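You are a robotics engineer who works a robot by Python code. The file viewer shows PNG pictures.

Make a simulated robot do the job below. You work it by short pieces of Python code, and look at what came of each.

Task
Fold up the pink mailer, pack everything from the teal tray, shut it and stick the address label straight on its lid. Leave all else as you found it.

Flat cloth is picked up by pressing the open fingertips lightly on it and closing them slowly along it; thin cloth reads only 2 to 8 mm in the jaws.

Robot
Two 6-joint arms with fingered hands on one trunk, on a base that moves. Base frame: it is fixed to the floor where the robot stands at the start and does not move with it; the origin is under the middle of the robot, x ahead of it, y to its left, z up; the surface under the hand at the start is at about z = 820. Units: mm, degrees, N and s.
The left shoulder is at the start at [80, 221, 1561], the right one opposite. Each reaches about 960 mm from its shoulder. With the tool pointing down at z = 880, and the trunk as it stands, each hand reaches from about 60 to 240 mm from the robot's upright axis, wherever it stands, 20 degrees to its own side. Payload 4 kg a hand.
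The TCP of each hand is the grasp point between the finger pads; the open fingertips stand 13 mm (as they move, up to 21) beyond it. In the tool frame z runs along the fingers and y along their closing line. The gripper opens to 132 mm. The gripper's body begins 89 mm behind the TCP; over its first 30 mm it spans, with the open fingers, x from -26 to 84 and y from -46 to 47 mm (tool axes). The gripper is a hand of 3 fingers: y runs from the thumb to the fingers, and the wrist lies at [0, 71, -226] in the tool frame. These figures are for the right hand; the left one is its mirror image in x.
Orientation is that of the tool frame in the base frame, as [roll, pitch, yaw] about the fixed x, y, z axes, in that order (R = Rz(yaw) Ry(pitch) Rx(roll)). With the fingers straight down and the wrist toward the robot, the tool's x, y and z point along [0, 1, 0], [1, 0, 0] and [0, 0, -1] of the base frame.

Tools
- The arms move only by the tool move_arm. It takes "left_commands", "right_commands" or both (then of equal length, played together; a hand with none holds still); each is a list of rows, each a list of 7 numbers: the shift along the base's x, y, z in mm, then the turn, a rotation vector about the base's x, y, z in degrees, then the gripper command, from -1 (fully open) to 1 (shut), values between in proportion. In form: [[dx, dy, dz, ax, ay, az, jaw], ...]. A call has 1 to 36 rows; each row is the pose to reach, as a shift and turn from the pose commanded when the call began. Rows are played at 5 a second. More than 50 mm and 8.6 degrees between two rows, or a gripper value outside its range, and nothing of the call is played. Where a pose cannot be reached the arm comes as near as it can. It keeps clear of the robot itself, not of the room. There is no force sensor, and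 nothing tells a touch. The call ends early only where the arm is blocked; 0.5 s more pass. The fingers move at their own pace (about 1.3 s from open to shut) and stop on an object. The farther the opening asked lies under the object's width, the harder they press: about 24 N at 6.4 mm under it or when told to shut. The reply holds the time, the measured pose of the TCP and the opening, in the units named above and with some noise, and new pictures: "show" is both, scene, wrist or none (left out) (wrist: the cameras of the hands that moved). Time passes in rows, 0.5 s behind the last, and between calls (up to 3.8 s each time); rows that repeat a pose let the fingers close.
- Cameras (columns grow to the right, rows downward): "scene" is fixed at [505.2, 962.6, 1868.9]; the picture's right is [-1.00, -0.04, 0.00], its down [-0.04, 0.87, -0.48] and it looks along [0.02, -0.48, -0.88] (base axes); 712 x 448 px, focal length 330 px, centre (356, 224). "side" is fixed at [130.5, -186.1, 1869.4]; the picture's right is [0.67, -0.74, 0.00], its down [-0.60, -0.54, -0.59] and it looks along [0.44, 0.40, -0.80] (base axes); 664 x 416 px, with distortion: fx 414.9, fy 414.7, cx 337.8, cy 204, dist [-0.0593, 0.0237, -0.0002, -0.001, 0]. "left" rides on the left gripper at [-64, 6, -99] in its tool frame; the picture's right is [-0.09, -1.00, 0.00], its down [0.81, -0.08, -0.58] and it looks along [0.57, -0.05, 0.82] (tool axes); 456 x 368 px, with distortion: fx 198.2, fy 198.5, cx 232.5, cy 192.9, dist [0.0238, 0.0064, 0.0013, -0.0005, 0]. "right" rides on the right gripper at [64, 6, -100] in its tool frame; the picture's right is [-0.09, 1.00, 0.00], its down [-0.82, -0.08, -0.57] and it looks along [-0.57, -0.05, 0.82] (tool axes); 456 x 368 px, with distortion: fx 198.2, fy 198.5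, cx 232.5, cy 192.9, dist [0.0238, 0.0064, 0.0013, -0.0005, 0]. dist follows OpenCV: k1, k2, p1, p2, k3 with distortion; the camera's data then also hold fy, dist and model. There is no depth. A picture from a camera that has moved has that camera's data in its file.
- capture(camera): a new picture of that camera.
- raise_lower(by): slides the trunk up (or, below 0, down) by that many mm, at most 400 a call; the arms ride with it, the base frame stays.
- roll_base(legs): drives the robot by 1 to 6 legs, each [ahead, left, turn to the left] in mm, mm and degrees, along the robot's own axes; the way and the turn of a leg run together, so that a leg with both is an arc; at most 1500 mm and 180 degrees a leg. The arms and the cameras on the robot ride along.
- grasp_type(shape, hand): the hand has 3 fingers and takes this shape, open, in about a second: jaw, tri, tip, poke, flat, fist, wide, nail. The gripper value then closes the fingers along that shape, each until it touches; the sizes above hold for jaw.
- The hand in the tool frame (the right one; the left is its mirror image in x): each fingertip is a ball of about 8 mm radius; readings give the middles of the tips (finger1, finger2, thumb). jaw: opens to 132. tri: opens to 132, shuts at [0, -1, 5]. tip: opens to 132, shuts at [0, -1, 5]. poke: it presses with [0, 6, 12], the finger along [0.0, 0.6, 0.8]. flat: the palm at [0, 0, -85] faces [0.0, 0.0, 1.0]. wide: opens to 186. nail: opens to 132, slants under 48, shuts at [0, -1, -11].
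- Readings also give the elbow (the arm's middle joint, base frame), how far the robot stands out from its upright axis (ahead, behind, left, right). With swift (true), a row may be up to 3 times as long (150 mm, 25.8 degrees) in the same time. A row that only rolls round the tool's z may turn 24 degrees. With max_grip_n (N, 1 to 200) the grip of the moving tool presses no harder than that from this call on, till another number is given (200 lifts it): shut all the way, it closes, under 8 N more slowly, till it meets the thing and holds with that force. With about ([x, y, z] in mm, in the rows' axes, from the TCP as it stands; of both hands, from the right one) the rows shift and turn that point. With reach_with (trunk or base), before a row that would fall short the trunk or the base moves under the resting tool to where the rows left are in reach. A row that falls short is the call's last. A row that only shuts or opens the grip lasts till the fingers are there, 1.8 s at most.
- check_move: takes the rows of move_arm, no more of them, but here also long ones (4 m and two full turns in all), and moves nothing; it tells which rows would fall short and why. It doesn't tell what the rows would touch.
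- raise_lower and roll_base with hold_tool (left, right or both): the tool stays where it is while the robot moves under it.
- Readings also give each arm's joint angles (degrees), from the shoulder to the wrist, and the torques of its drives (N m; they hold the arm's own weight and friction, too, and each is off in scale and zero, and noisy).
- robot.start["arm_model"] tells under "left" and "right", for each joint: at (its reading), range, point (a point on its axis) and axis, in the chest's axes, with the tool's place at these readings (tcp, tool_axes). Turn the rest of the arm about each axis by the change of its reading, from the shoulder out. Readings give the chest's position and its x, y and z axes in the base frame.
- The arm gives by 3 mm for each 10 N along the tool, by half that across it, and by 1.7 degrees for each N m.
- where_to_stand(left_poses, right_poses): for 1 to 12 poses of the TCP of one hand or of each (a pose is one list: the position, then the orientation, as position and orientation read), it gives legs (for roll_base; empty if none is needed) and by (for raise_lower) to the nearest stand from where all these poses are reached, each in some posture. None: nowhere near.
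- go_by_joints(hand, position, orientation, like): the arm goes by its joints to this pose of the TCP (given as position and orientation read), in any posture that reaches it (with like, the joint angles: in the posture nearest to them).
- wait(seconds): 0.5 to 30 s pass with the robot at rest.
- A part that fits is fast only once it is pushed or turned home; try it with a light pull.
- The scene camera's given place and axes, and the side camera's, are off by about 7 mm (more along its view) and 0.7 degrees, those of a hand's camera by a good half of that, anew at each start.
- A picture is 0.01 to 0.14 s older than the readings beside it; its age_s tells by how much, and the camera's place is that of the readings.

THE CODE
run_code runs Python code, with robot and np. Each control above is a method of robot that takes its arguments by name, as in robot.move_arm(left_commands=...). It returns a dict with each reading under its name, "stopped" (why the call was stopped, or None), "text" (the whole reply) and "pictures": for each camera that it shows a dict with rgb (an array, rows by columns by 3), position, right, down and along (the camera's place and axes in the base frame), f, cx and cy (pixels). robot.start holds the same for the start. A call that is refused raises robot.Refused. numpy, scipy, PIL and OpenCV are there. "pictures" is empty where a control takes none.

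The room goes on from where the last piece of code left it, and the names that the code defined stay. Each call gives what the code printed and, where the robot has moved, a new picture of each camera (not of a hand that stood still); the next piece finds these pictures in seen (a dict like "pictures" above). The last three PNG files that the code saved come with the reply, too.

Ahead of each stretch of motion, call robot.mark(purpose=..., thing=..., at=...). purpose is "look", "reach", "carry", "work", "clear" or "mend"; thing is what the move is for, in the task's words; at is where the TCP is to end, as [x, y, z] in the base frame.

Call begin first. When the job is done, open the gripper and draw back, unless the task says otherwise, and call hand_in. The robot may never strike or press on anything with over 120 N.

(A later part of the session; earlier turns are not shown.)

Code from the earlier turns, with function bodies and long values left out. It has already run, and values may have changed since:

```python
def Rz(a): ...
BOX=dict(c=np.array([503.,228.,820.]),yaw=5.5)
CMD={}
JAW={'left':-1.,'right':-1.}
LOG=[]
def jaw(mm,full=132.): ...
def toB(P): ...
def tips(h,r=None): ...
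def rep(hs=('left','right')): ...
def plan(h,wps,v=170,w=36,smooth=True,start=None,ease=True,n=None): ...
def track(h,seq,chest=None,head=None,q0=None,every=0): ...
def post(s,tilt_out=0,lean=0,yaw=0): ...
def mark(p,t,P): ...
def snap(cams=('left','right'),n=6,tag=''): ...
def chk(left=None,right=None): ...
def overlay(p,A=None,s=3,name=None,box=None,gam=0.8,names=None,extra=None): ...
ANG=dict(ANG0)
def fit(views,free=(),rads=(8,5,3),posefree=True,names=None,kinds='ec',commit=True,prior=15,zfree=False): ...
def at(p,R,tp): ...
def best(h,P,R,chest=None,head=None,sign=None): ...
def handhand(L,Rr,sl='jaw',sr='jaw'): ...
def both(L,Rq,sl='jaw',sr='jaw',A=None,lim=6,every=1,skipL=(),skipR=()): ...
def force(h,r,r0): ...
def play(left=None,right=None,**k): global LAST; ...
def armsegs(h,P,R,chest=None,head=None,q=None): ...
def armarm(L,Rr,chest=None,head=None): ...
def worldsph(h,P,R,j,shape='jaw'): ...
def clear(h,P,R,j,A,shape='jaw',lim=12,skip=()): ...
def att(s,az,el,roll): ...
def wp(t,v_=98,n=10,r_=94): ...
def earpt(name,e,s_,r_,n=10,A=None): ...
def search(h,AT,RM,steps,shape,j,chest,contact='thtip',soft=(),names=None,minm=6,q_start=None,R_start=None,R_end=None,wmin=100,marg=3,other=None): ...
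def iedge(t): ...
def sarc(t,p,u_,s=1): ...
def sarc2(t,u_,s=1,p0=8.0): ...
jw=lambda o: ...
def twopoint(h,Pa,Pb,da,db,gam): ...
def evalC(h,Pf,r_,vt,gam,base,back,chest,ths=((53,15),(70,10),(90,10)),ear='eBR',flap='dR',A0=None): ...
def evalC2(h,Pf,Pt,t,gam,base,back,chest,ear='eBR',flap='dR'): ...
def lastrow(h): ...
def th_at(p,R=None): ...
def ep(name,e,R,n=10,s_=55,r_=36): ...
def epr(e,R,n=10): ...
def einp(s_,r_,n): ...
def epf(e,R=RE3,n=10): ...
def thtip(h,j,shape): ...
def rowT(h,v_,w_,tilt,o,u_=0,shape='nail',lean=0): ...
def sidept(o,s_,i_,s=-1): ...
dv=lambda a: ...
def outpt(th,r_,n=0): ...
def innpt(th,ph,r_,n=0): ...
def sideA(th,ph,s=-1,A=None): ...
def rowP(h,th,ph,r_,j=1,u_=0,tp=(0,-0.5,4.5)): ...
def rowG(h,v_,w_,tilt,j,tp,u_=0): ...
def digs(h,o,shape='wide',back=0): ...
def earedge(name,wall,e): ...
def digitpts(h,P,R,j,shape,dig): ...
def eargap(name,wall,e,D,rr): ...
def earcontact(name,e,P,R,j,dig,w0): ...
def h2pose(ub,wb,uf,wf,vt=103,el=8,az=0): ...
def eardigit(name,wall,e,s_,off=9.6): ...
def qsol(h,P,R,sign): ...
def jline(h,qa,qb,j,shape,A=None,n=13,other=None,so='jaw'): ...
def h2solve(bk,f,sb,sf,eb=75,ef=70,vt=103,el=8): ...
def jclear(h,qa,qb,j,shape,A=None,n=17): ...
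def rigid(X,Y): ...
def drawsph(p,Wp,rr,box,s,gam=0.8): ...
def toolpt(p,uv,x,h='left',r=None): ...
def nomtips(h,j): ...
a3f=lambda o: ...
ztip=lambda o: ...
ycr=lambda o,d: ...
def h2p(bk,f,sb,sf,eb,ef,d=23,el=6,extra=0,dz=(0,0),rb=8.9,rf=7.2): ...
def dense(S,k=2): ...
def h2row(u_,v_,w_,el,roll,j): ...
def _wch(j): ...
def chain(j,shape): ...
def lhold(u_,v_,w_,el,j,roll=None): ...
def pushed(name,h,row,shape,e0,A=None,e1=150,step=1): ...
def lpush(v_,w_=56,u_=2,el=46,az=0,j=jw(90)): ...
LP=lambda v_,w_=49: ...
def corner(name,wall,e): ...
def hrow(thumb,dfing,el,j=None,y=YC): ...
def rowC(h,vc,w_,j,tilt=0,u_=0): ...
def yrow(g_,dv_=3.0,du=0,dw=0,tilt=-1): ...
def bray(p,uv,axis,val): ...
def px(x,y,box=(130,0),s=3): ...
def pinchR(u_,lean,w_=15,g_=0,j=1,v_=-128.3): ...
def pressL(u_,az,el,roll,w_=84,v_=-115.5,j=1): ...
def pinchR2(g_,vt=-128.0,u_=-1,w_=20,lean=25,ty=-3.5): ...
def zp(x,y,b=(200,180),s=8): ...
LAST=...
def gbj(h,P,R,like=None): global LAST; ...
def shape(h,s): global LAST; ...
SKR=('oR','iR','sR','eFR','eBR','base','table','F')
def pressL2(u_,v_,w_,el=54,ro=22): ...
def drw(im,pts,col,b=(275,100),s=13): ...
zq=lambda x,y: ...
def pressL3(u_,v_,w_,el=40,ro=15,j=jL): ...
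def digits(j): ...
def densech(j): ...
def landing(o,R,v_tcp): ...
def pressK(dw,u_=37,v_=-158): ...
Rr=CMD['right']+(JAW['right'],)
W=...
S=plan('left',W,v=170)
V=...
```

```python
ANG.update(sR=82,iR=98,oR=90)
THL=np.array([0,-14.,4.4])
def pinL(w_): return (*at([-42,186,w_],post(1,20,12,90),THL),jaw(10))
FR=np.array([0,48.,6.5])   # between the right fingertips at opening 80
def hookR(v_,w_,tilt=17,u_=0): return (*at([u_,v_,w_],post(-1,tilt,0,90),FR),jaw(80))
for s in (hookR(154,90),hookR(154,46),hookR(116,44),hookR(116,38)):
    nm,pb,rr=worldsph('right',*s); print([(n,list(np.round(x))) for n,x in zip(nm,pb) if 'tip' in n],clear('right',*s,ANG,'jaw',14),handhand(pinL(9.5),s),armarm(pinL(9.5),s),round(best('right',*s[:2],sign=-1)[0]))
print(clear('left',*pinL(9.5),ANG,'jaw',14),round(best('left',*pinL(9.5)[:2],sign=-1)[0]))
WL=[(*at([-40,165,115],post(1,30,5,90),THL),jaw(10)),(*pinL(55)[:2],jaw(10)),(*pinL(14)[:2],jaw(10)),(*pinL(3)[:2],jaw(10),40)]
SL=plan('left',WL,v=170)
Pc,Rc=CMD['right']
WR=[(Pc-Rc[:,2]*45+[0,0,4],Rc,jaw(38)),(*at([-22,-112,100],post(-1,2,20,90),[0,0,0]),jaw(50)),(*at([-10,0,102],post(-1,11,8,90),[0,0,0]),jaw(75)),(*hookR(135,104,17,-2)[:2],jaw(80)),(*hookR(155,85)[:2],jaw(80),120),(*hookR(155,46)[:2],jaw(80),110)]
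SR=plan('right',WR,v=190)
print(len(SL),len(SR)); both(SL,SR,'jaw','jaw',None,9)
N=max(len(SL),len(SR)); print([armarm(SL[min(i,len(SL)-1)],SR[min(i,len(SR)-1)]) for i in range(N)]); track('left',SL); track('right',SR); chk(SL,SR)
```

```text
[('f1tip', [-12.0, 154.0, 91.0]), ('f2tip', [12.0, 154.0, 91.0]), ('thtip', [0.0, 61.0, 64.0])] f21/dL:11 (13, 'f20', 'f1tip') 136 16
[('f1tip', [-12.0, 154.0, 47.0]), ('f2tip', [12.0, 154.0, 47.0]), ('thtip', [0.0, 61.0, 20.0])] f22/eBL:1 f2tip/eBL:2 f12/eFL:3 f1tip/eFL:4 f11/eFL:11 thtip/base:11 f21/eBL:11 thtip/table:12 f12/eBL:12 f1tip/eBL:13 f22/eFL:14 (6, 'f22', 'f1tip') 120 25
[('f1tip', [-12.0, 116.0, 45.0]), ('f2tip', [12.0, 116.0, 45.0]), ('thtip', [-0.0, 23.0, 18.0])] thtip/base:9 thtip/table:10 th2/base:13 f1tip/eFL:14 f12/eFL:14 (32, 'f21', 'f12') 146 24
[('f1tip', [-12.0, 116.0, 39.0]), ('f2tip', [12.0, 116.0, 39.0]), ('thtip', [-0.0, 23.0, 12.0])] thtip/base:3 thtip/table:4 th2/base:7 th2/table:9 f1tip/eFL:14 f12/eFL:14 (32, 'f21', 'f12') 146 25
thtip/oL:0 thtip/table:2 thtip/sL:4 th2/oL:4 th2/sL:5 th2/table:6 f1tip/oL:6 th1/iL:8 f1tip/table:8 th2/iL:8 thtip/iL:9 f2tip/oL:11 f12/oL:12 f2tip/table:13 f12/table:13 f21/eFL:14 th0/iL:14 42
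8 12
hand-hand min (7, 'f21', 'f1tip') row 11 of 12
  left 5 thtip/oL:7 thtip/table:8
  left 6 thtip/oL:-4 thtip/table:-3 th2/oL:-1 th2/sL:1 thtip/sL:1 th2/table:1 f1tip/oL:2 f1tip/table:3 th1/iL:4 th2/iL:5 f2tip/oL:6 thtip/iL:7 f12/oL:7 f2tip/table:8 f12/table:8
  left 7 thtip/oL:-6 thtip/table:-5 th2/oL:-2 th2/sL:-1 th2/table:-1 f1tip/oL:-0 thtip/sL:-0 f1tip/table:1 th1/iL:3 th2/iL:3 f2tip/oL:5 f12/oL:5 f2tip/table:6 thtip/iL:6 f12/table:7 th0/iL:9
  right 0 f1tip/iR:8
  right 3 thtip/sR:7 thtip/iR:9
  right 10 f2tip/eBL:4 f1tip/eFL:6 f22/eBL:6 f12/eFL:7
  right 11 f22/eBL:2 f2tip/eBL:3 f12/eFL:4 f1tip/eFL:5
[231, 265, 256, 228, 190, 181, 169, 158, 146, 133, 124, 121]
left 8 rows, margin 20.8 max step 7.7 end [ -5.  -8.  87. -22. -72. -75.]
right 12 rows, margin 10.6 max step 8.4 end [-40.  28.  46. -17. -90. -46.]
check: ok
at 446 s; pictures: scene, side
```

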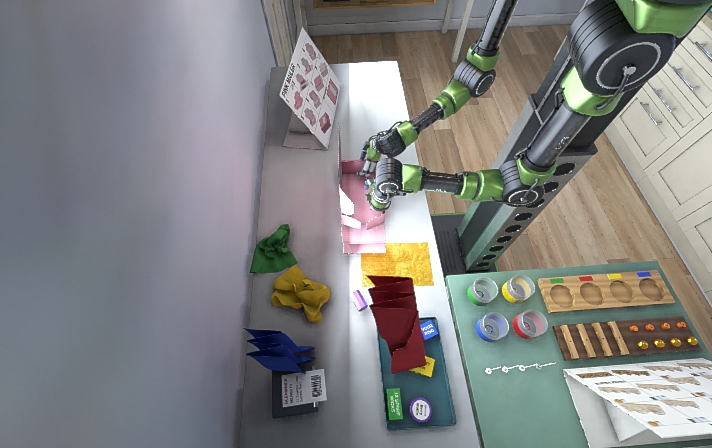

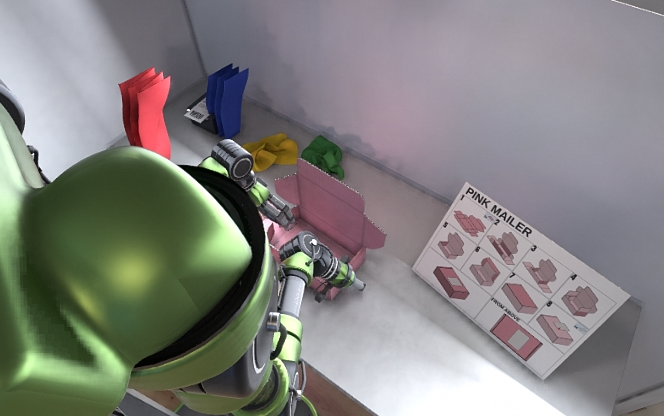

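```python
def pinL(w_): return (*at([-52,186,w_],post(1,20,12,90),THL),jaw(10))
WL=[(*at([-46,165,115],post(1,30,5,90),THL),jaw(10)),(*pinL(55)[:2],jaw(10)),(*pinL(14)[:2],jaw(10)),(*pinL(3)[:2],jaw(10),30)]
SL=plan('left',WL,v=160)
WR=[(Pc-Rc[:,2]*45+[0,0,4],Rc,jaw(38)),(*at([-24,-114,104],post(-1,2,20,90),[0,0,0]),jaw(50)),(*at([-12,0,104],post(-1,11,8,90),[0,0,0]),jaw(75)),(*hookR(135,104,17,-3)[:2],jaw(80)),(*hookR(157,85)[:2],jaw(80),120),(*hookR(157,46)[:2],jaw(80),110)]
SR=plan('right',WR,v=190)
both(SL,SR,'jaw','jaw',None,5,skipL=('oL','table','sL'))
if chk(SL,SR):
    mark('reach','pink mailer, left side and left ears',SR[-1][0])
    r=play(SL,SR); rep()
    V=snap(('right','scene','side'),4)
    overlay(V['right'],ANG,2.5,'o.png',None,0.8)
```

```text
hand-hand min (16, 'f21', 'f1tip') row 11 of 12
  left 7 th1/iL:4 th2/iL:4
  left 8 th1/iL:3 th2/iL:3
  right 11 f22/eBL:4
check: ok
t 449.6 stopped None chest [45.8, 201.2, 1541.3]
left tcpB [-52.  174.   18.9] err [ 0.9 -0.4  7.1] [ 0.1 -0.  -0.1] open 9.4 jaw
   tips tool [[-11.5, 12.8, 5.7], [11.2, 13.3, 6.0], [0.2, -11.9, 3.2]] 
   tips box [[-62.1, 159.2, 15.8], [-39.8, 160.2, 20.1], [-51.1, 184.1, 11.9]]
   q [-5.3, -10.0, 0.0, 90.5, -22.1, -73.4, -74.9] tau [-1.18, -0.52, -1.46, 0.66, -0.44, -0.26, -0.22]
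right tcpB [  0.3 108.   38.3] err [ 0.3 -1.2  0.1] [-0.3 -0.2 -0.4] open 78.2 jaw
   tips tool [[12.4, 46.9, 4.7], [-11.7, 48.4, 5.4], [-0.4, -48.8, 4.3]] 
   tips box [[-11.8, 154.3, 47.2], [12.3, 155.8, 47.1], [0.4, 62.4, 20.2]]
   q [-40.5, 27.1, 0.0, 47.3, -17.2, -90.4, -45.5] tau [-0.35, 18.39, 0.04, 6.55, -0.28, -0.18, 0.09]
at 450 s; pictures: scene, right, left, side, o.png
```

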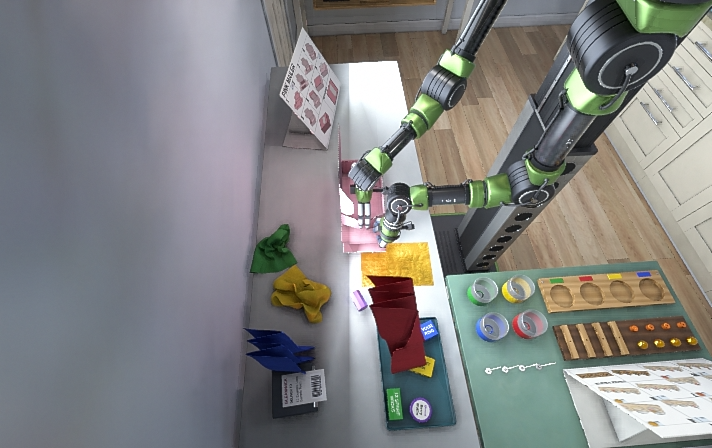

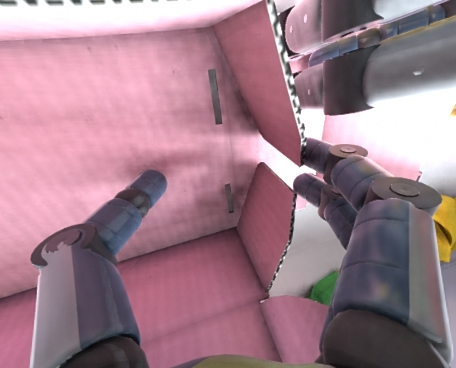

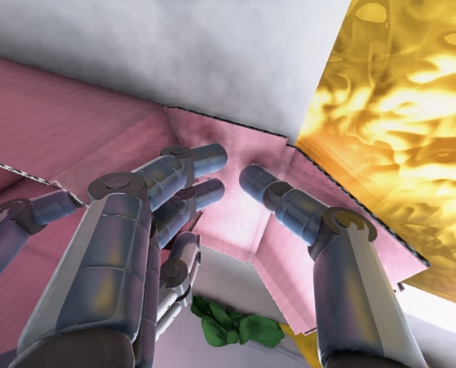

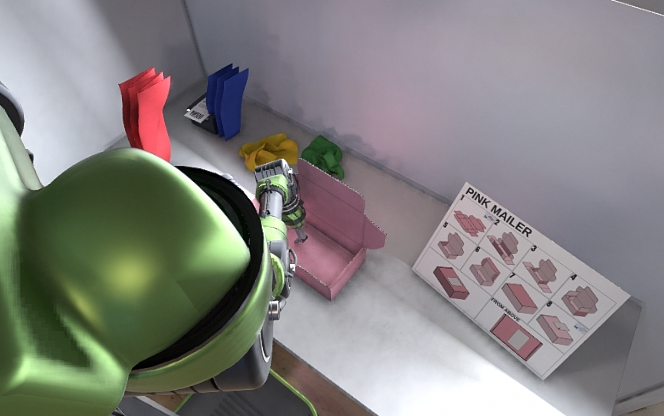

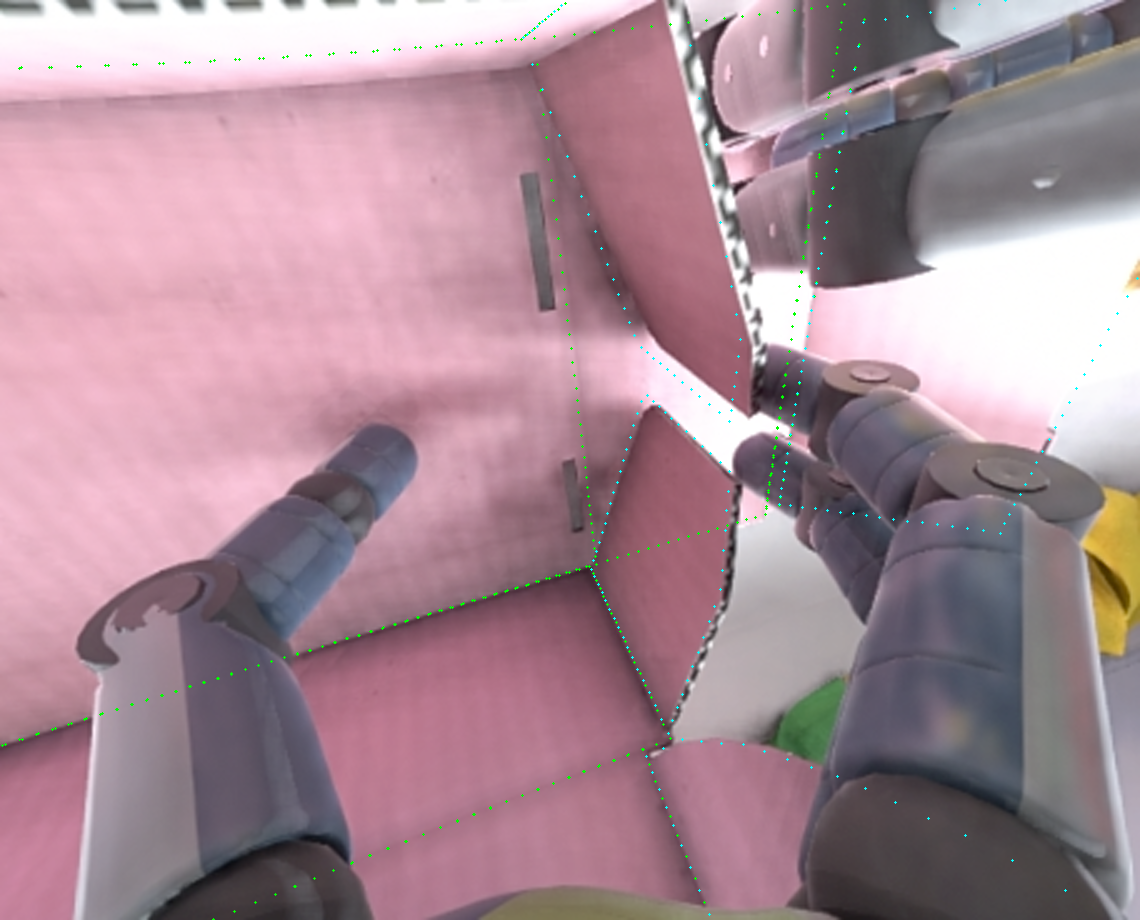

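```python
R_free=LAST
SR=plan('right',[(*hookR(135,45)[:2],None,70),(*hookR(116,42)[:2],None,70),(*hookR(115,30)[:2],None,35)],ease=False)
F2L=np.array([11.2,13.3,6.])
def flapL(d_,r_=48,n_=9,w_=130):
    c,s=np.cos(np.radians(d_)),np.sin(np.radians(d_)); return (*at([76-r_*s-n_*c,109+r_*c-n_*s,w_],post(1,35,25,90),F2L),jaw(10))
WL=[(*pinL(40)[:2],None),(*at([-15,168,118],post(1,32,22,90),F2L),None),(*flapL(43,50,22)[:2],None,110)]+[(*flapL(d_)[:2],None,70) for d_ in (35,15,-10,-35)]
SL=plan('left',WL,v=170)
Rh=SR[-1]; A1={**ANG,'eFL':98,'eBL':98}
both(SL,[Rh],'jaw','jaw',A1,9,skipL=('oL','table','sL'),skipR=('base','table','eFL','eBL')); print([armarm(s,Rh) for s in SL]); track('left',SL)
for d_ in (43,20,0,-35): print(d_,clear('left',*flapL(d_),{**A1,'dL':d_},'jaw',8))
if chk(None,SR):
    mark('work','pink mailer, left ears',SR[-1][0])
    r=play(None,SR); rep(('right',)); print(force('right',LAST,R_free))
    V=snap(('right',),3); overlay(V['right'],A1,2,'o.png',None,0.8)
```

```text
hand-hand min (23, 'f1tip', 'f20') row 6 of 13
  left 6 f2tip/dL:8 f22/dL:9
  left 7 f2tip/dL:-7 f22/dL:-6 f21/dL:-3 f20/dL:5
  left 8 f21/dL:-10 f22/dL:-3 f20/dL:-1 f1tip/dL:0 f12/dL:1 f2tip/dL:2 f11/dL:4
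  left 9 f12/dL:-10 f11/dL:-9 f1tip/dL:-5 f21/dL:0 f20/dL:3 f10/dL:6
  left 10 f11/dL:-8 f10/dL:-2 f12/dL:0 f1tip/dL:6
  left 11 f11/dL:-0 f10/dL:0 f12/dL:8
  left 12 f11/dL:3 f10/dL:3
[152, 163, 188, 188, 171, 150, 145, 153, 160, 165, 167, 167, 167]
left 13 rows, margin 37.2 max step 6.7 end [  2.   2.  92.  -7. -74. -77.]
43 f2tip/dL:-1 f22/dL:-0 f21/dL:3
20 f2tip/dL:-1 f22/dL:0 f21/dL:7
0 f2tip/dL:-1 f22/dL:1
-35 f2tip/dL:-0 f22/dL:2
check: ok
t 451.2 stopped None chest [44.9, 200.0, 1542.0]
right tcpB [-0.7 64.4 28.5] err [-0.7 -2.8  6.3] [-1.  -0.3 -0.5] open 77.1 jaw
   tips tool [[11.8, 47.9, 5.3], [-11.7, 48.4, 5.4], [-0.4, -47.4, 3.9]] 
   tips box [[-12.2, 112.0, 36.6], [11.3, 112.3, 36.7], [-0.7, 19.9, 11.7]]
   q [-37.0, 22.3, 0.0, 52.9, -18.6, -90.7, -48.9] tau [-0.51, 12.65, 0.12, 3.83, -0.14, 0.53, 0.21]
[  1.9   1.9 -14.1]
at 451 s; pictures: scene, right, side, o.png
```

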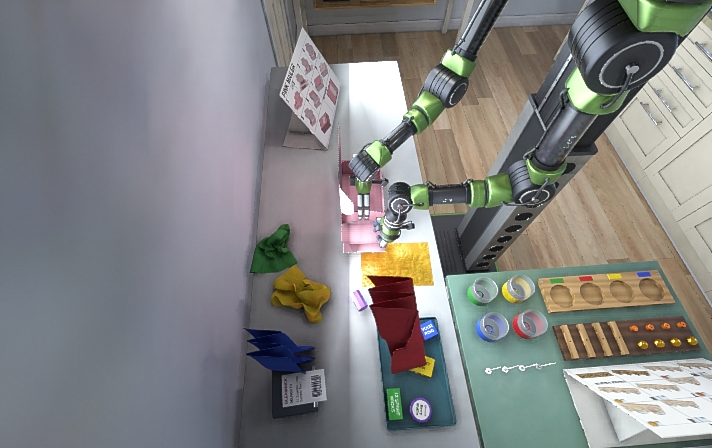

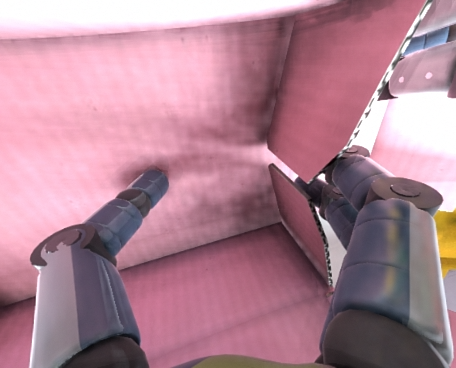

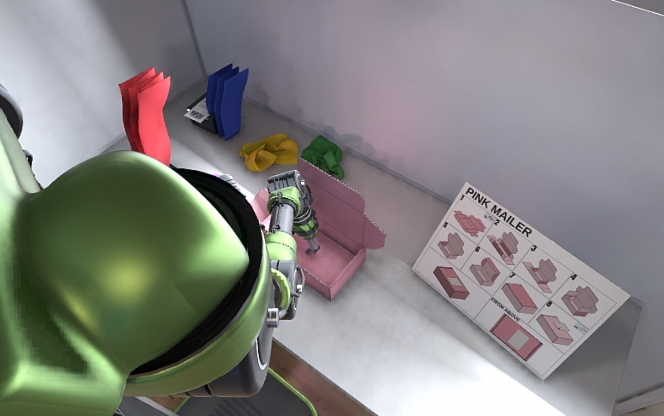

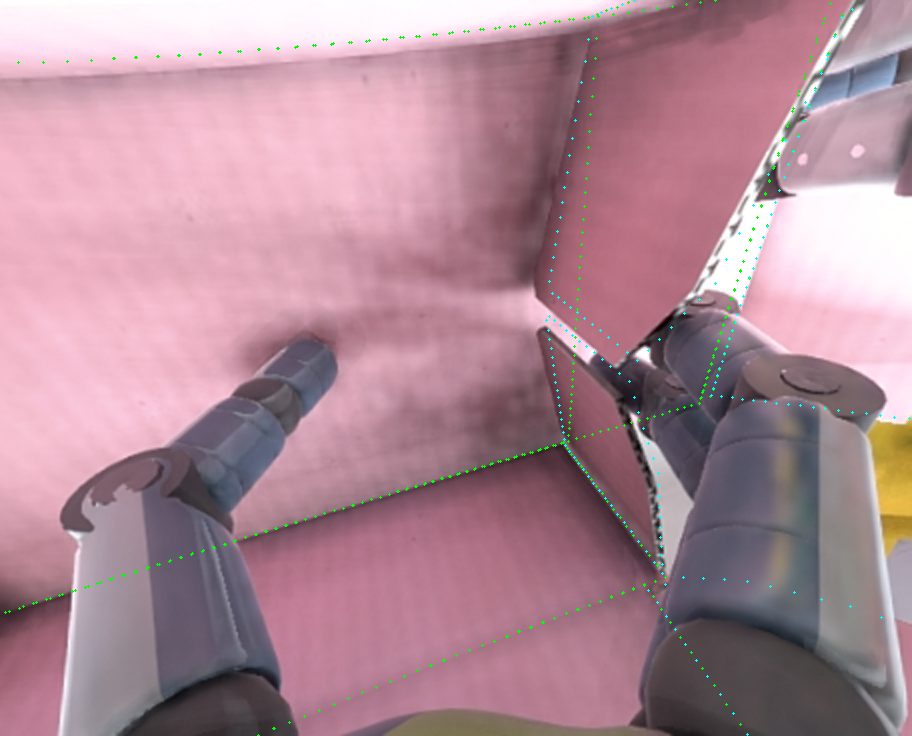

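```python
ANG.update(eFL=103,eBL=103)
SR=[hookR(116,28),hookR(116.5,26.5)]
if chk(SL,SR):
    mark('work','pink mailer, left dust flap',SL[-1][0])
    r=play(SL,SR); rep(); print(force('right',LAST,R_free))
    V=snap(('left','right','scene','side'),4)
    ANG['dL']=-20
    fit([V['left'],V['right'],V['scene'],V['side']],free=('F','Bk','lid','dL','eFL','eBL','iL','tuck','dR'),rads=(8,5,3))
    overlay(V['left'],ANG,2,'o.png',None,0.8); overlay(V['scene'],ANG,7,'o2.png',(320,120,440,295),0.9); overlay(V['side'],ANG,6,'o3.png',(240,150,400,310),0.7)
```

```text
check: ok
t 455.1 stopped None chest [45.0, 203.2, 1540.9]
left tcpB [ 82.1 165.  122.1] err [-1.4  0.2 -0.8] [ 0.1 -0.  -0. ] open 10.3 jaw
   tips tool [[-11.5, 12.8, 5.7], [11.6, 12.6, 4.3], [0.2, -13.7, 3.6]] 
   tips box [[74.1, 148.7, 121.2], [94.4, 155.2, 130.1], [83.8, 174.4, 111.7]]
   q [1.6, 1.1, 0.0, 92.5, -6.8, -74.3, -76.8] tau [-1.63, 10.16, -1.47, 7.46, 0.2, 0.54, -0.03]
right tcpB [ 0.7 68.1 28.4] err [ 0.7 -0.6  9.7] [-2.2 -0.3 -0.7] open 80.1 jaw
   tips tool [[11.6, 47.8, 6.0], [-11.7, 48.4, 5.4], [-0.7, -48.5, 4.6]] 
   tips box [[-10.3, 116.0, 34.8], [13.0, 116.1, 35.6], [0.9, 22.4, 11.6]]
   q [-37.5, 23.2, 0.0, 51.6, -19.2, -91.3, -48.0] tau [0.16, 9.16, 0.17, 1.99, -0.03, 1.65, 0.28]
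[  5.8   4.  -26.6]
fit n [68, 86, 54, 117] med 0.20 c [520.78 253.38 822.  ] yaw 4.31 {'F': 89.1, 'Bk': 85.9, 'lid': 6.8, 'dL': -35.6, 'eFL': 101.3, 'eBL': 99.4, 'iL': 39.0, 'tuck': 27.9, 'dR': -8.0}
at 455 s; pictures: scene, right, left, side, o.png, o2.png, o3.png
```

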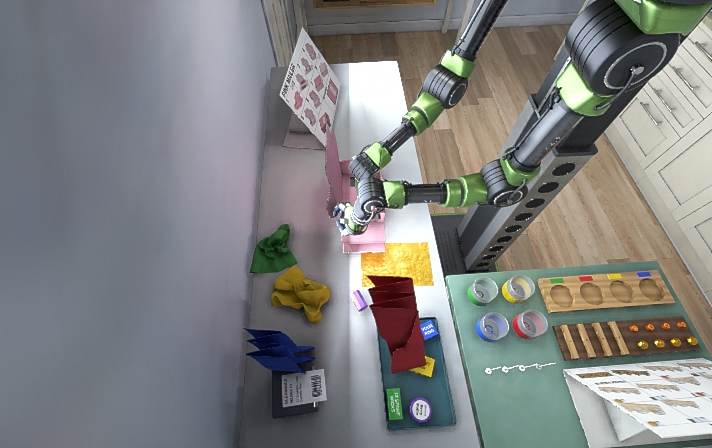

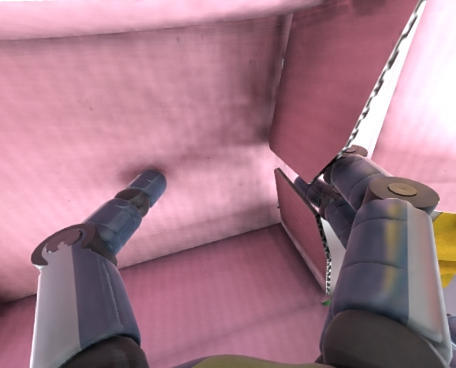

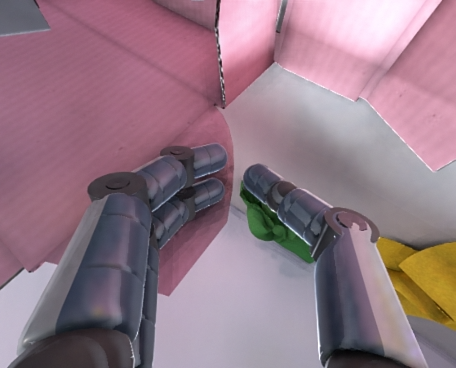

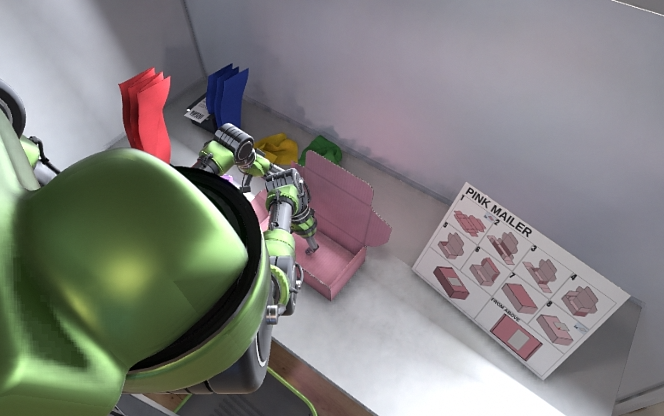

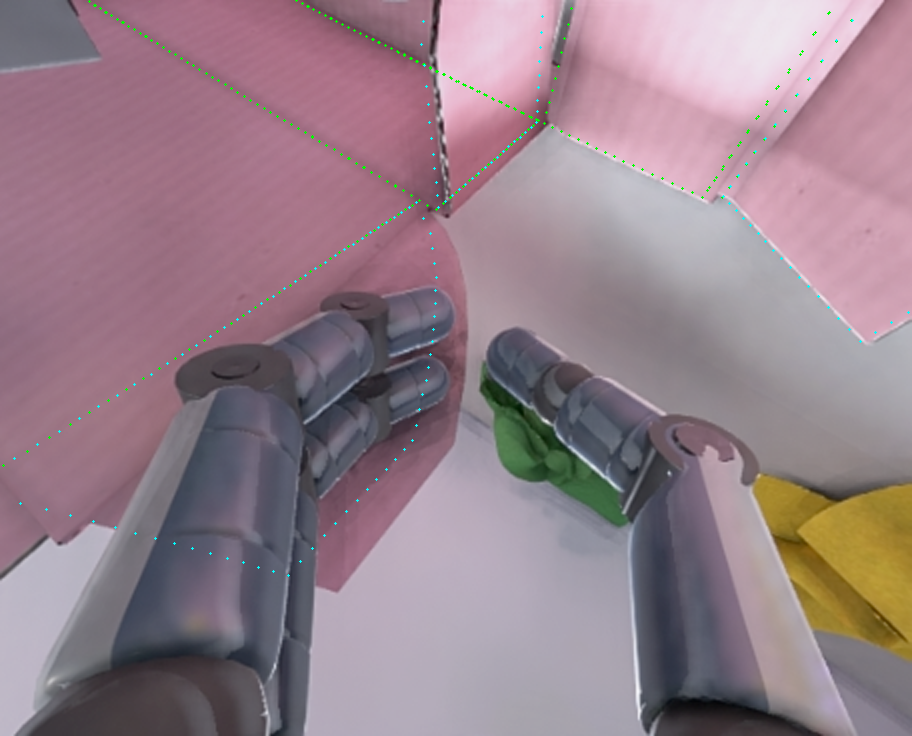

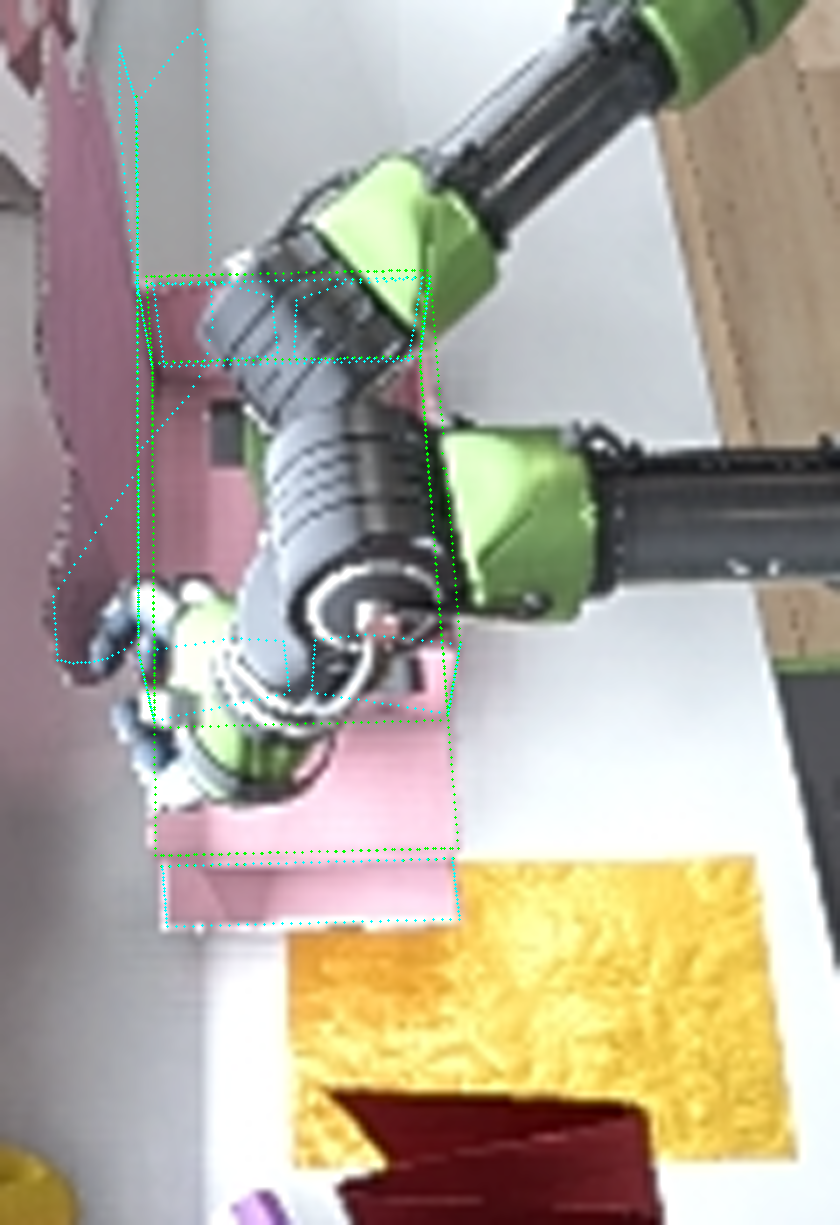

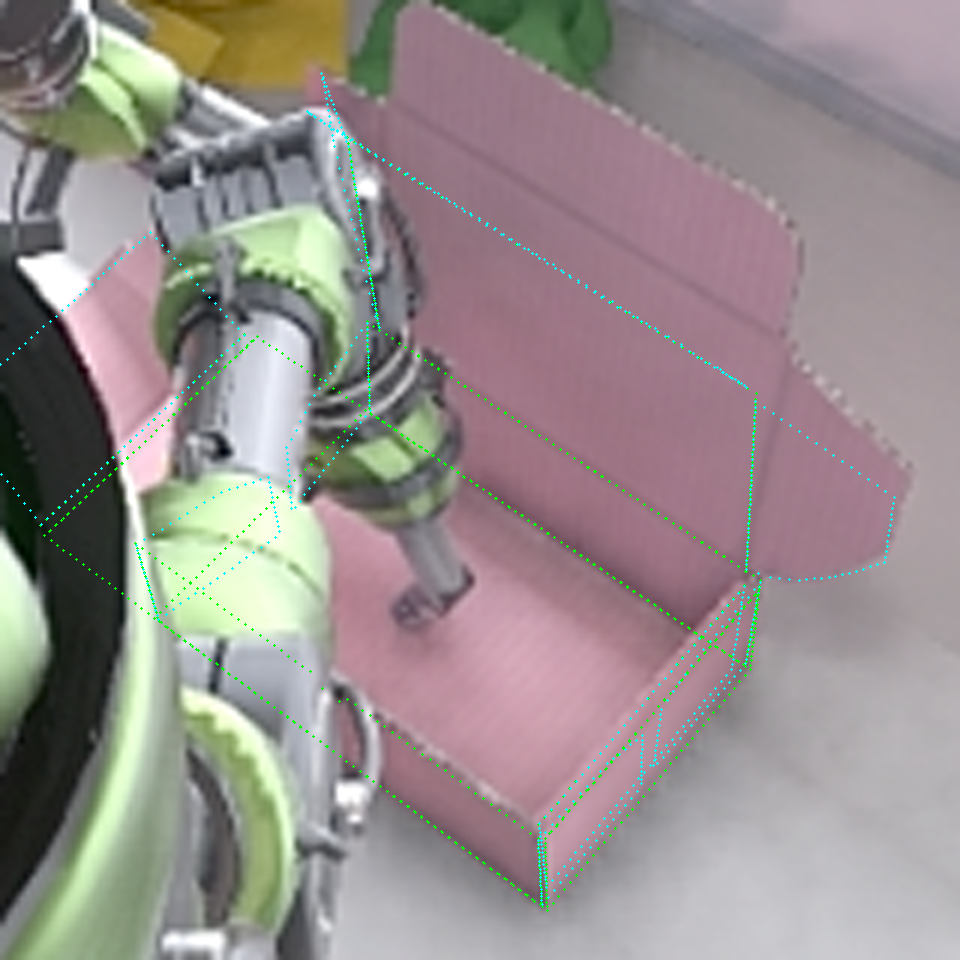

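```python
ANG.update(Bk=84,lid=-6,tuck=0,dR=0,dL=-12)
fit([V['left'],V['right'],V['scene'],V['side']],free=('F','Bk','lid','dL','eFL','eBL','iL','tuck','dR'),rads=(8,5,3))
overlay(V['left'],ANG,2,'o.png',None,0.8); overlay(V['side'],ANG,6,'o3.png',(240,140,400,310),0.7)
```

```text
fit n [85, 80, 45, 225] med 0.18 c [520.94 255.82 822.  ] yaw 4.28 {'F': 89.4, 'Bk': 85.7, 'lid': -3.7, 'dL': -15.0, 'eFL': 101.1, 'eBL': 99.3, 'iL': 41.9, 'tuck': 0.7, 'dR': 0.9}
at 455 s; pictures: o.png, o3.png
```

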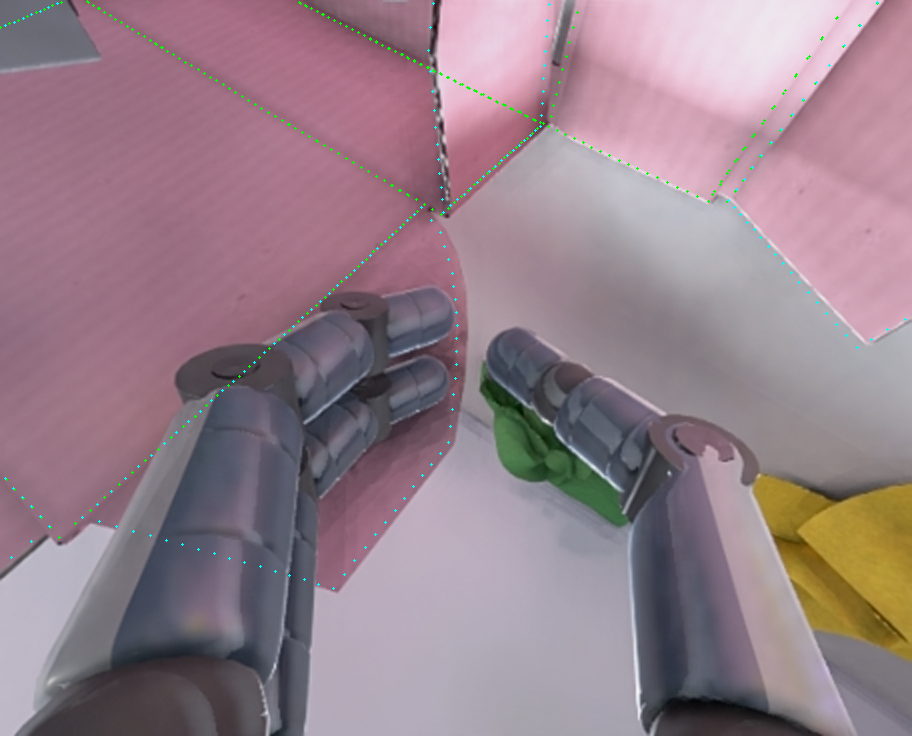

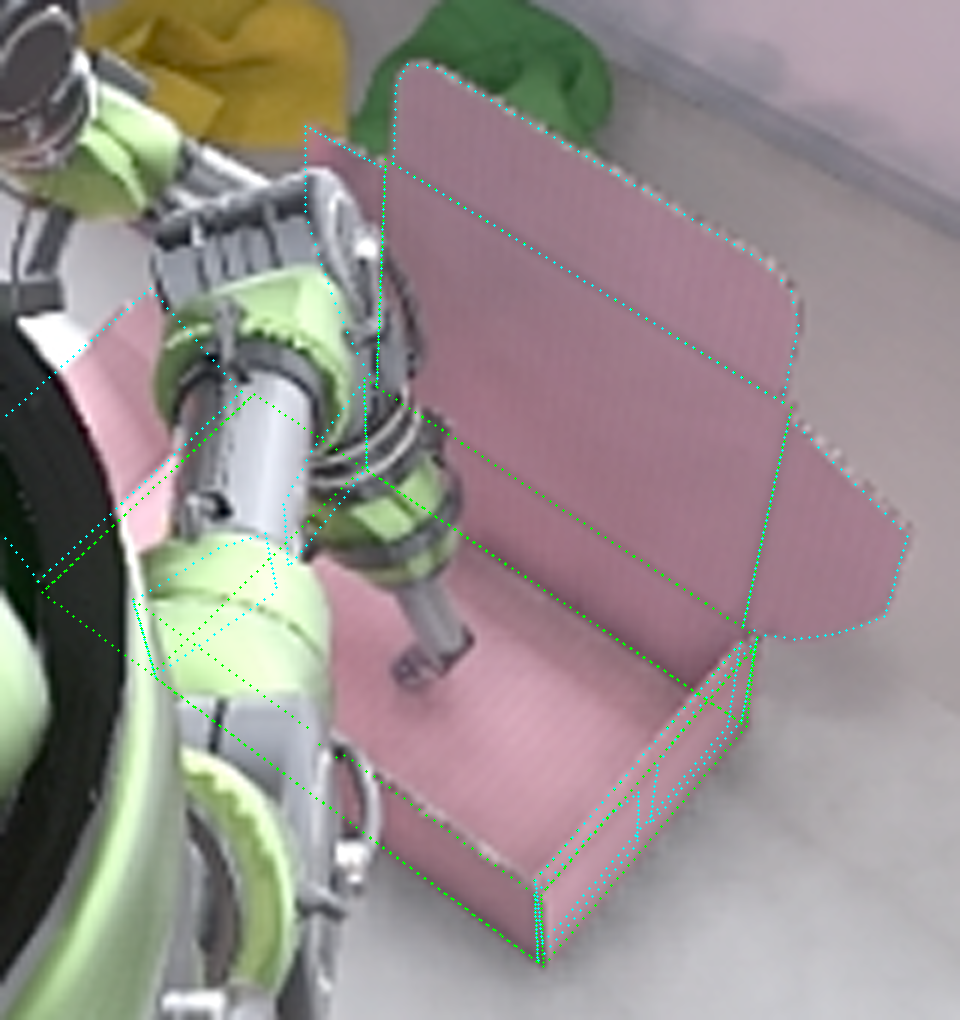

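```python
def fmid(o): return np.array([0,8+o/2,5.7])
def rowF(v_,w_,tilt,o,lean=0,u_=0,h='left'):
    s=1 if h=='left' else -1; return (*at([u_,s*v_,w_],post(s,tilt,lean,90),fmid(o)),jaw(o))
WL=[(*at([106,152,130],post(1,35,25,90),F2L),None,60),(*at([84,178,126],post(1,38,22,90),F2L),None,140),(*rowF(262,100,52,10,8,28)[:2],None),(*rowF(284,62,58,10,0,2)[:2],None),(*rowF(276,38,58,10)[:2],None,110)]
SL=plan('left',WL,v=190)
A1={**ANG,'dL':0,'Bk':90,'lid':-2}
both(SL,None,'jaw','jaw',A1,9,skipR=('base','table','eFL','eBL')); track('left',SL)
nm,pb,rr=worldsph('left',*SL[-2]); Xw=pb@Rz(BOX['yaw']).T+BOX['c']; i=(Xw[:,1]+rr).argmax(); print(nm[i],np.round(Xw[i]),rr[i],'hex',np.min(np.linalg.norm(Xw-[505,665,835],axis=1)-rr))
print([np.round(x) for x in armsegs('left',*SL[-2][:2])])
if chk(SL,None):
    mark('work','pink mailer, left dust flap, then under the left side',SL[-1][0])
    r=play(SL,None); rep()
    V=snap(('left','right','scene','side'),4)
    ANG.update(A1)
    fit([V['left'],V['right'],V['scene'],V['side']],free=('F','Bk','lid','dL','eFL','eBL','iL','sL','tuck','dR'),rads=(8,5,3))
    overlay(V['left'],ANG,2,'o.png',None,0.8); overlay(V['scene'],ANG,7,'o2.png',(320,120,440,295),0.9)
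```

```text
hand-hand min (67, 'f10', 'wrist') row 0 of 9
  left 0 f21/dL:-12 f12/dL:-9 f20/dL:-8 f1tip/dL:-7 f11/dL:-0 f22/dL:4
  left 1 f21/dL:-12 f1tip/dL:-9 f12/dL:-7 f20/dL:-7 f11/dL:1 f22/dL:2
  left 2 f22/dL:3 f2tip/dL:6 f21/dL:8
  left 8 thtip/table:8 th2/table:9
left 9 rows, margin 29.7 max step 14.4 end [  29.   22.   43.   16.  -75. -126.]
wrist [ 486.  726. 1002.] 42.0 hex 38.72554706402807
[array([  97.,  429., 1542.]), array([ 242.,  530., 1208.]), array([ 488.,  702., 1040.])]
check: ok
t 457.4 stopped None chest [45.3, 203.6, 1540.9]
left tcpB [  1.1 286.5  29.4] err [ 1.1 -1.2 -0.6] [-0.1 -0.2  0. ] open 10.2 jaw
   tips tool [[-11.5, 12.8, 5.7], [11.6, 12.6, 4.3], [0.2, -13.7, 3.6]] 
   tips box [[-10.5, 274.9, 37.2], [12.6, 276.2, 37.9], [1.3, 290.7, 15.9]]
   q [29.0, 21.2, 0.0, 44.6, 16.1, -75.6, -125.8] tau [-2.0, 13.93, -1.52, 5.95, 0.28, -0.13, -0.13]
right tcpB [-0.7 68.8 28.3] err [ 0.8 -0.4  9.6] [-2.2 -0.3 -0.7] open 80.1 jaw
   tips tool [[11.6, 47.8, 6.0], [-11.7, 48.4, 5.4], [-0.7, -48.5, 4.6]] 
   tips box [[-11.8, 116.7, 34.7], [11.5, 116.9, 35.5], [-0.4, 23.1, 11.5]]
   q [-37.5, 23.1, 0.0, 51.7, -19.2, -91.3, -48.0] tau [0.41, 9.94, 0.82, 1.6, -0.06, 1.66, 0.31]
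fit n [72, 90, 127, 171] med 0.30 c [520.95 254.69 822.  ] yaw 4.24 {'F': 88.4, 'Bk': 86.1, 'lid': 0.3, 'dL': -11.3, 'eFL': 101.8, 'eBL': 99.4, 'iL': 46.7, 'sL': -7.1, 'tuck': -13.0, 'dR': -7.5}
at 457 s; pictures: scene, left, side, o.png, o2.png
```

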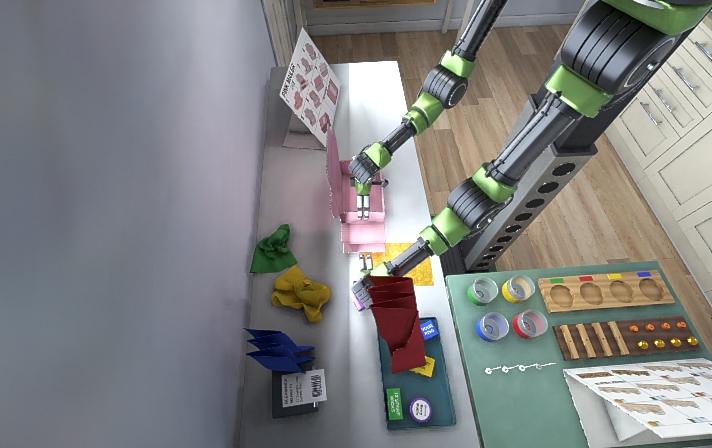

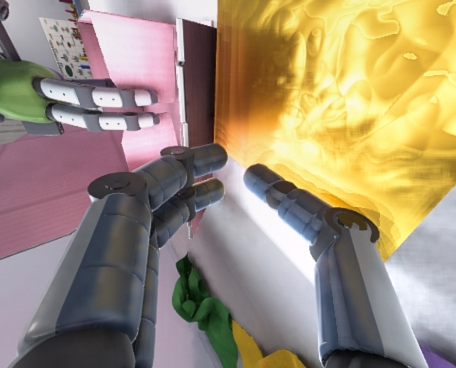

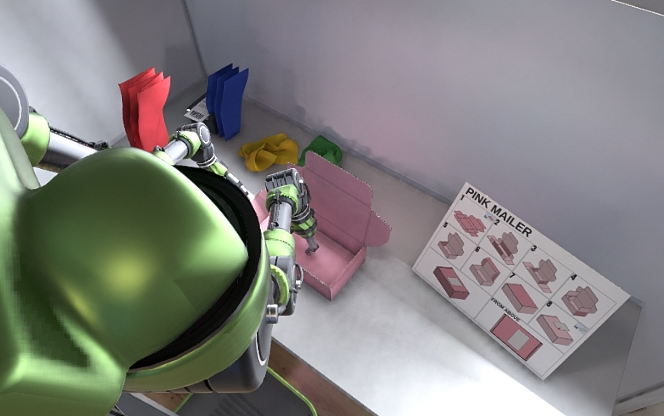

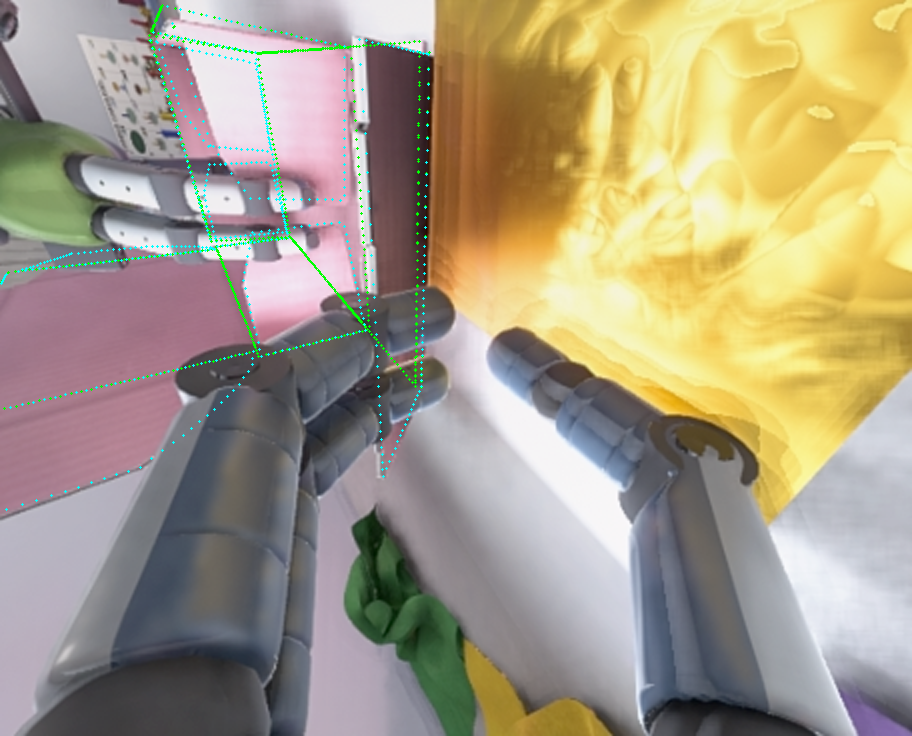

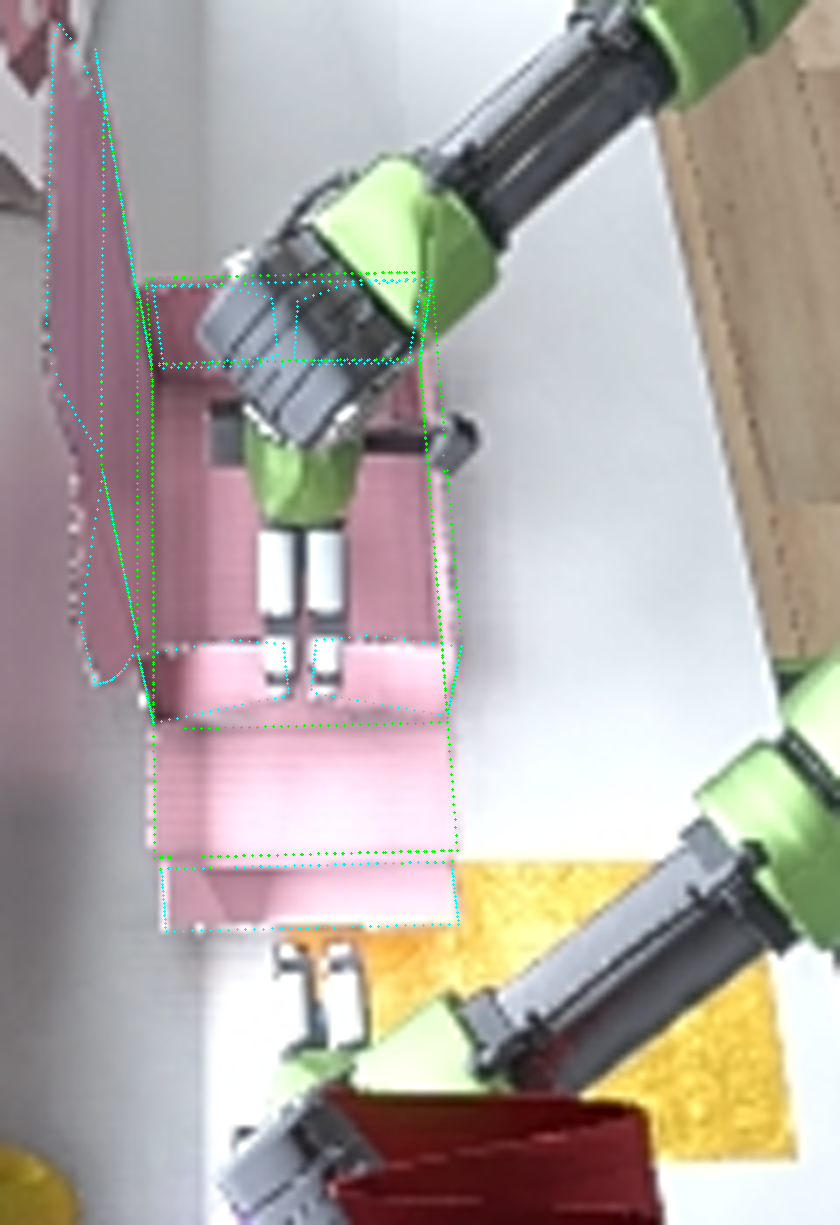

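```python
ANG.update(Bk=85.5,lid=-3.5,tuck=0,dR=0,dL=-5,sL=0,iL=41,F=89.3)
way=[(254,38,58,10,0),(244,51,59,10,7),(233,65,61,12,15),(211,90,64,20,30),(184,108,68,30,45),(162,115,70,38,56),(146,117,71,44,65)]
WL=[(*rowF(v_,w_,t_,o)[:2],jaw(o),75) for v_,w_,t_,o,th in way]
for v_,w_,t_,o,th in way:
    A1={**ANG,'oL':th,'sL':th/15,'iL':41+th/15}; print(th,clear('left',*rowF(v_,w_,t_,o),A1,'jaw',8),'|',clear('right',*CMD['right'],jaw(80),A1,'jaw',15,('base','table','eFL','eBL')))
SL=plan('left',WL); print(len(SL),handhand(SL[-1],CMD['right']+(jaw(80),)),armarm(SL[-1],CMD['right'])); track('left',SL)
if chk(SL,None):
    mark('work','pink mailer, left side',SL[-1][0])
    r=play(SL,None); rep()
    V=snap(('left','right','scene','side'),3)
    ANG.update(oL=64,sL=4,iL=46)
    fit([V['left'],V['right'],V['scene']],free=('F','Bk','oL','iL','eFL','eBL'),rads=(8,5,3),names=['base','F','Bk','oL','iL','eFL','eBL','oR'])
    overlay(V['left'],ANG,2,'o.png',None,0.8); overlay(V['right'],ANG,2,'o2.png',None,0.8)
```

```text
0 f22/iL:-4 f12/iL:-4 f1tip/iL:-2 f2tip/iL:-2 | 
7 f12/iL:-4 f22/iL:-4 f1tip/iL:-3 f2tip/iL:-3 | 
15 f1tip/iL:-2 f2tip/iL:-2 f12/iL:-2 f22/iL:-2 f11/iL:7 f21/iL:7 | 
30 f1tip/iL:-1 f2tip/iL:-1 f12/iL:1 f22/iL:1 | 
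45 f1tip/iL:-0 f2tip/iL:-0 f12/iL:4 f22/iL:4 | f2tip/oL:12 f1tip/oL:12
56 f1tip/iL:-0 f2tip/iL:-0 f12/iL:5 f22/iL:5 | f2tip/oL:9 f1tip/oL:9 f22/oL:12 f12/oL:12
65 f1tip/iL:1 f2tip/iL:1 f12/iL:7 f22/iL:7 | f2tip/oL:5 f1tip/oL:5 f22/oL:8 f12/oL:8
12 (34, 'f2tip', 'f21') 227
left 12 rows, margin 28.0 max step 3.4 end [  18.   12.   62.   29.  -86. -115.]
check: ok
t 460.4 stopped None chest [45.6, 201.7, 1541.0]
left tcpB [ -0.4 161.1  90.6] err [-0.4 -0.1  0.1] [0.1 0.2 0.1] open 46.6 jaw
   tips tool [[-11.7, 30.5, 5.0], [12.5, 30.3, 5.9], [-0.6, -34.4, 4.1]] 
   tips box [[-11.9, 146.4, 117.8], [12.3, 145.6, 117.3], [-1.1, 168.5, 56.8]]
   q [18.4, 11.1, 0.0, 63.4, 28.8, -86.5, -114.6] tau [-2.43, 10.59, -1.46, 6.18, 0.82, -0.2, -0.11]
right tcpB [-1.7 66.9 25.8] err [-0.3 -3.4  7.1] [-2.3 -0.4 -0.7] open 69.8 jaw
   tips tool [[11.9, 42.5, 6.2], [-12.2, 40.7, 4.7], [-0.3, -46.3, 2.7]] 
   tips box [[-13.2, 109.7, 30.5], [10.9, 107.4, 31.6], [-1.8, 22.8, 11.4]]
   q [-37.4, 23.0, 0.0, 51.7, -19.3, -91.2, -48.2] tau [-2.0, 11.98, 0.16, 3.46, 1.12, 2.3, 0.22]
fit n [5, 101, 53] med 0.32 c [522.34 257.52 822.  ] yaw 4.09 {'F': 87.3, 'Bk': 83.4, 'oL': 60.2, 'iL': 55.2, 'eFL': 109.9, 'eBL': 107.0}
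at 460 s; pictures: scene, right, left, side, o.png, o2.png
```

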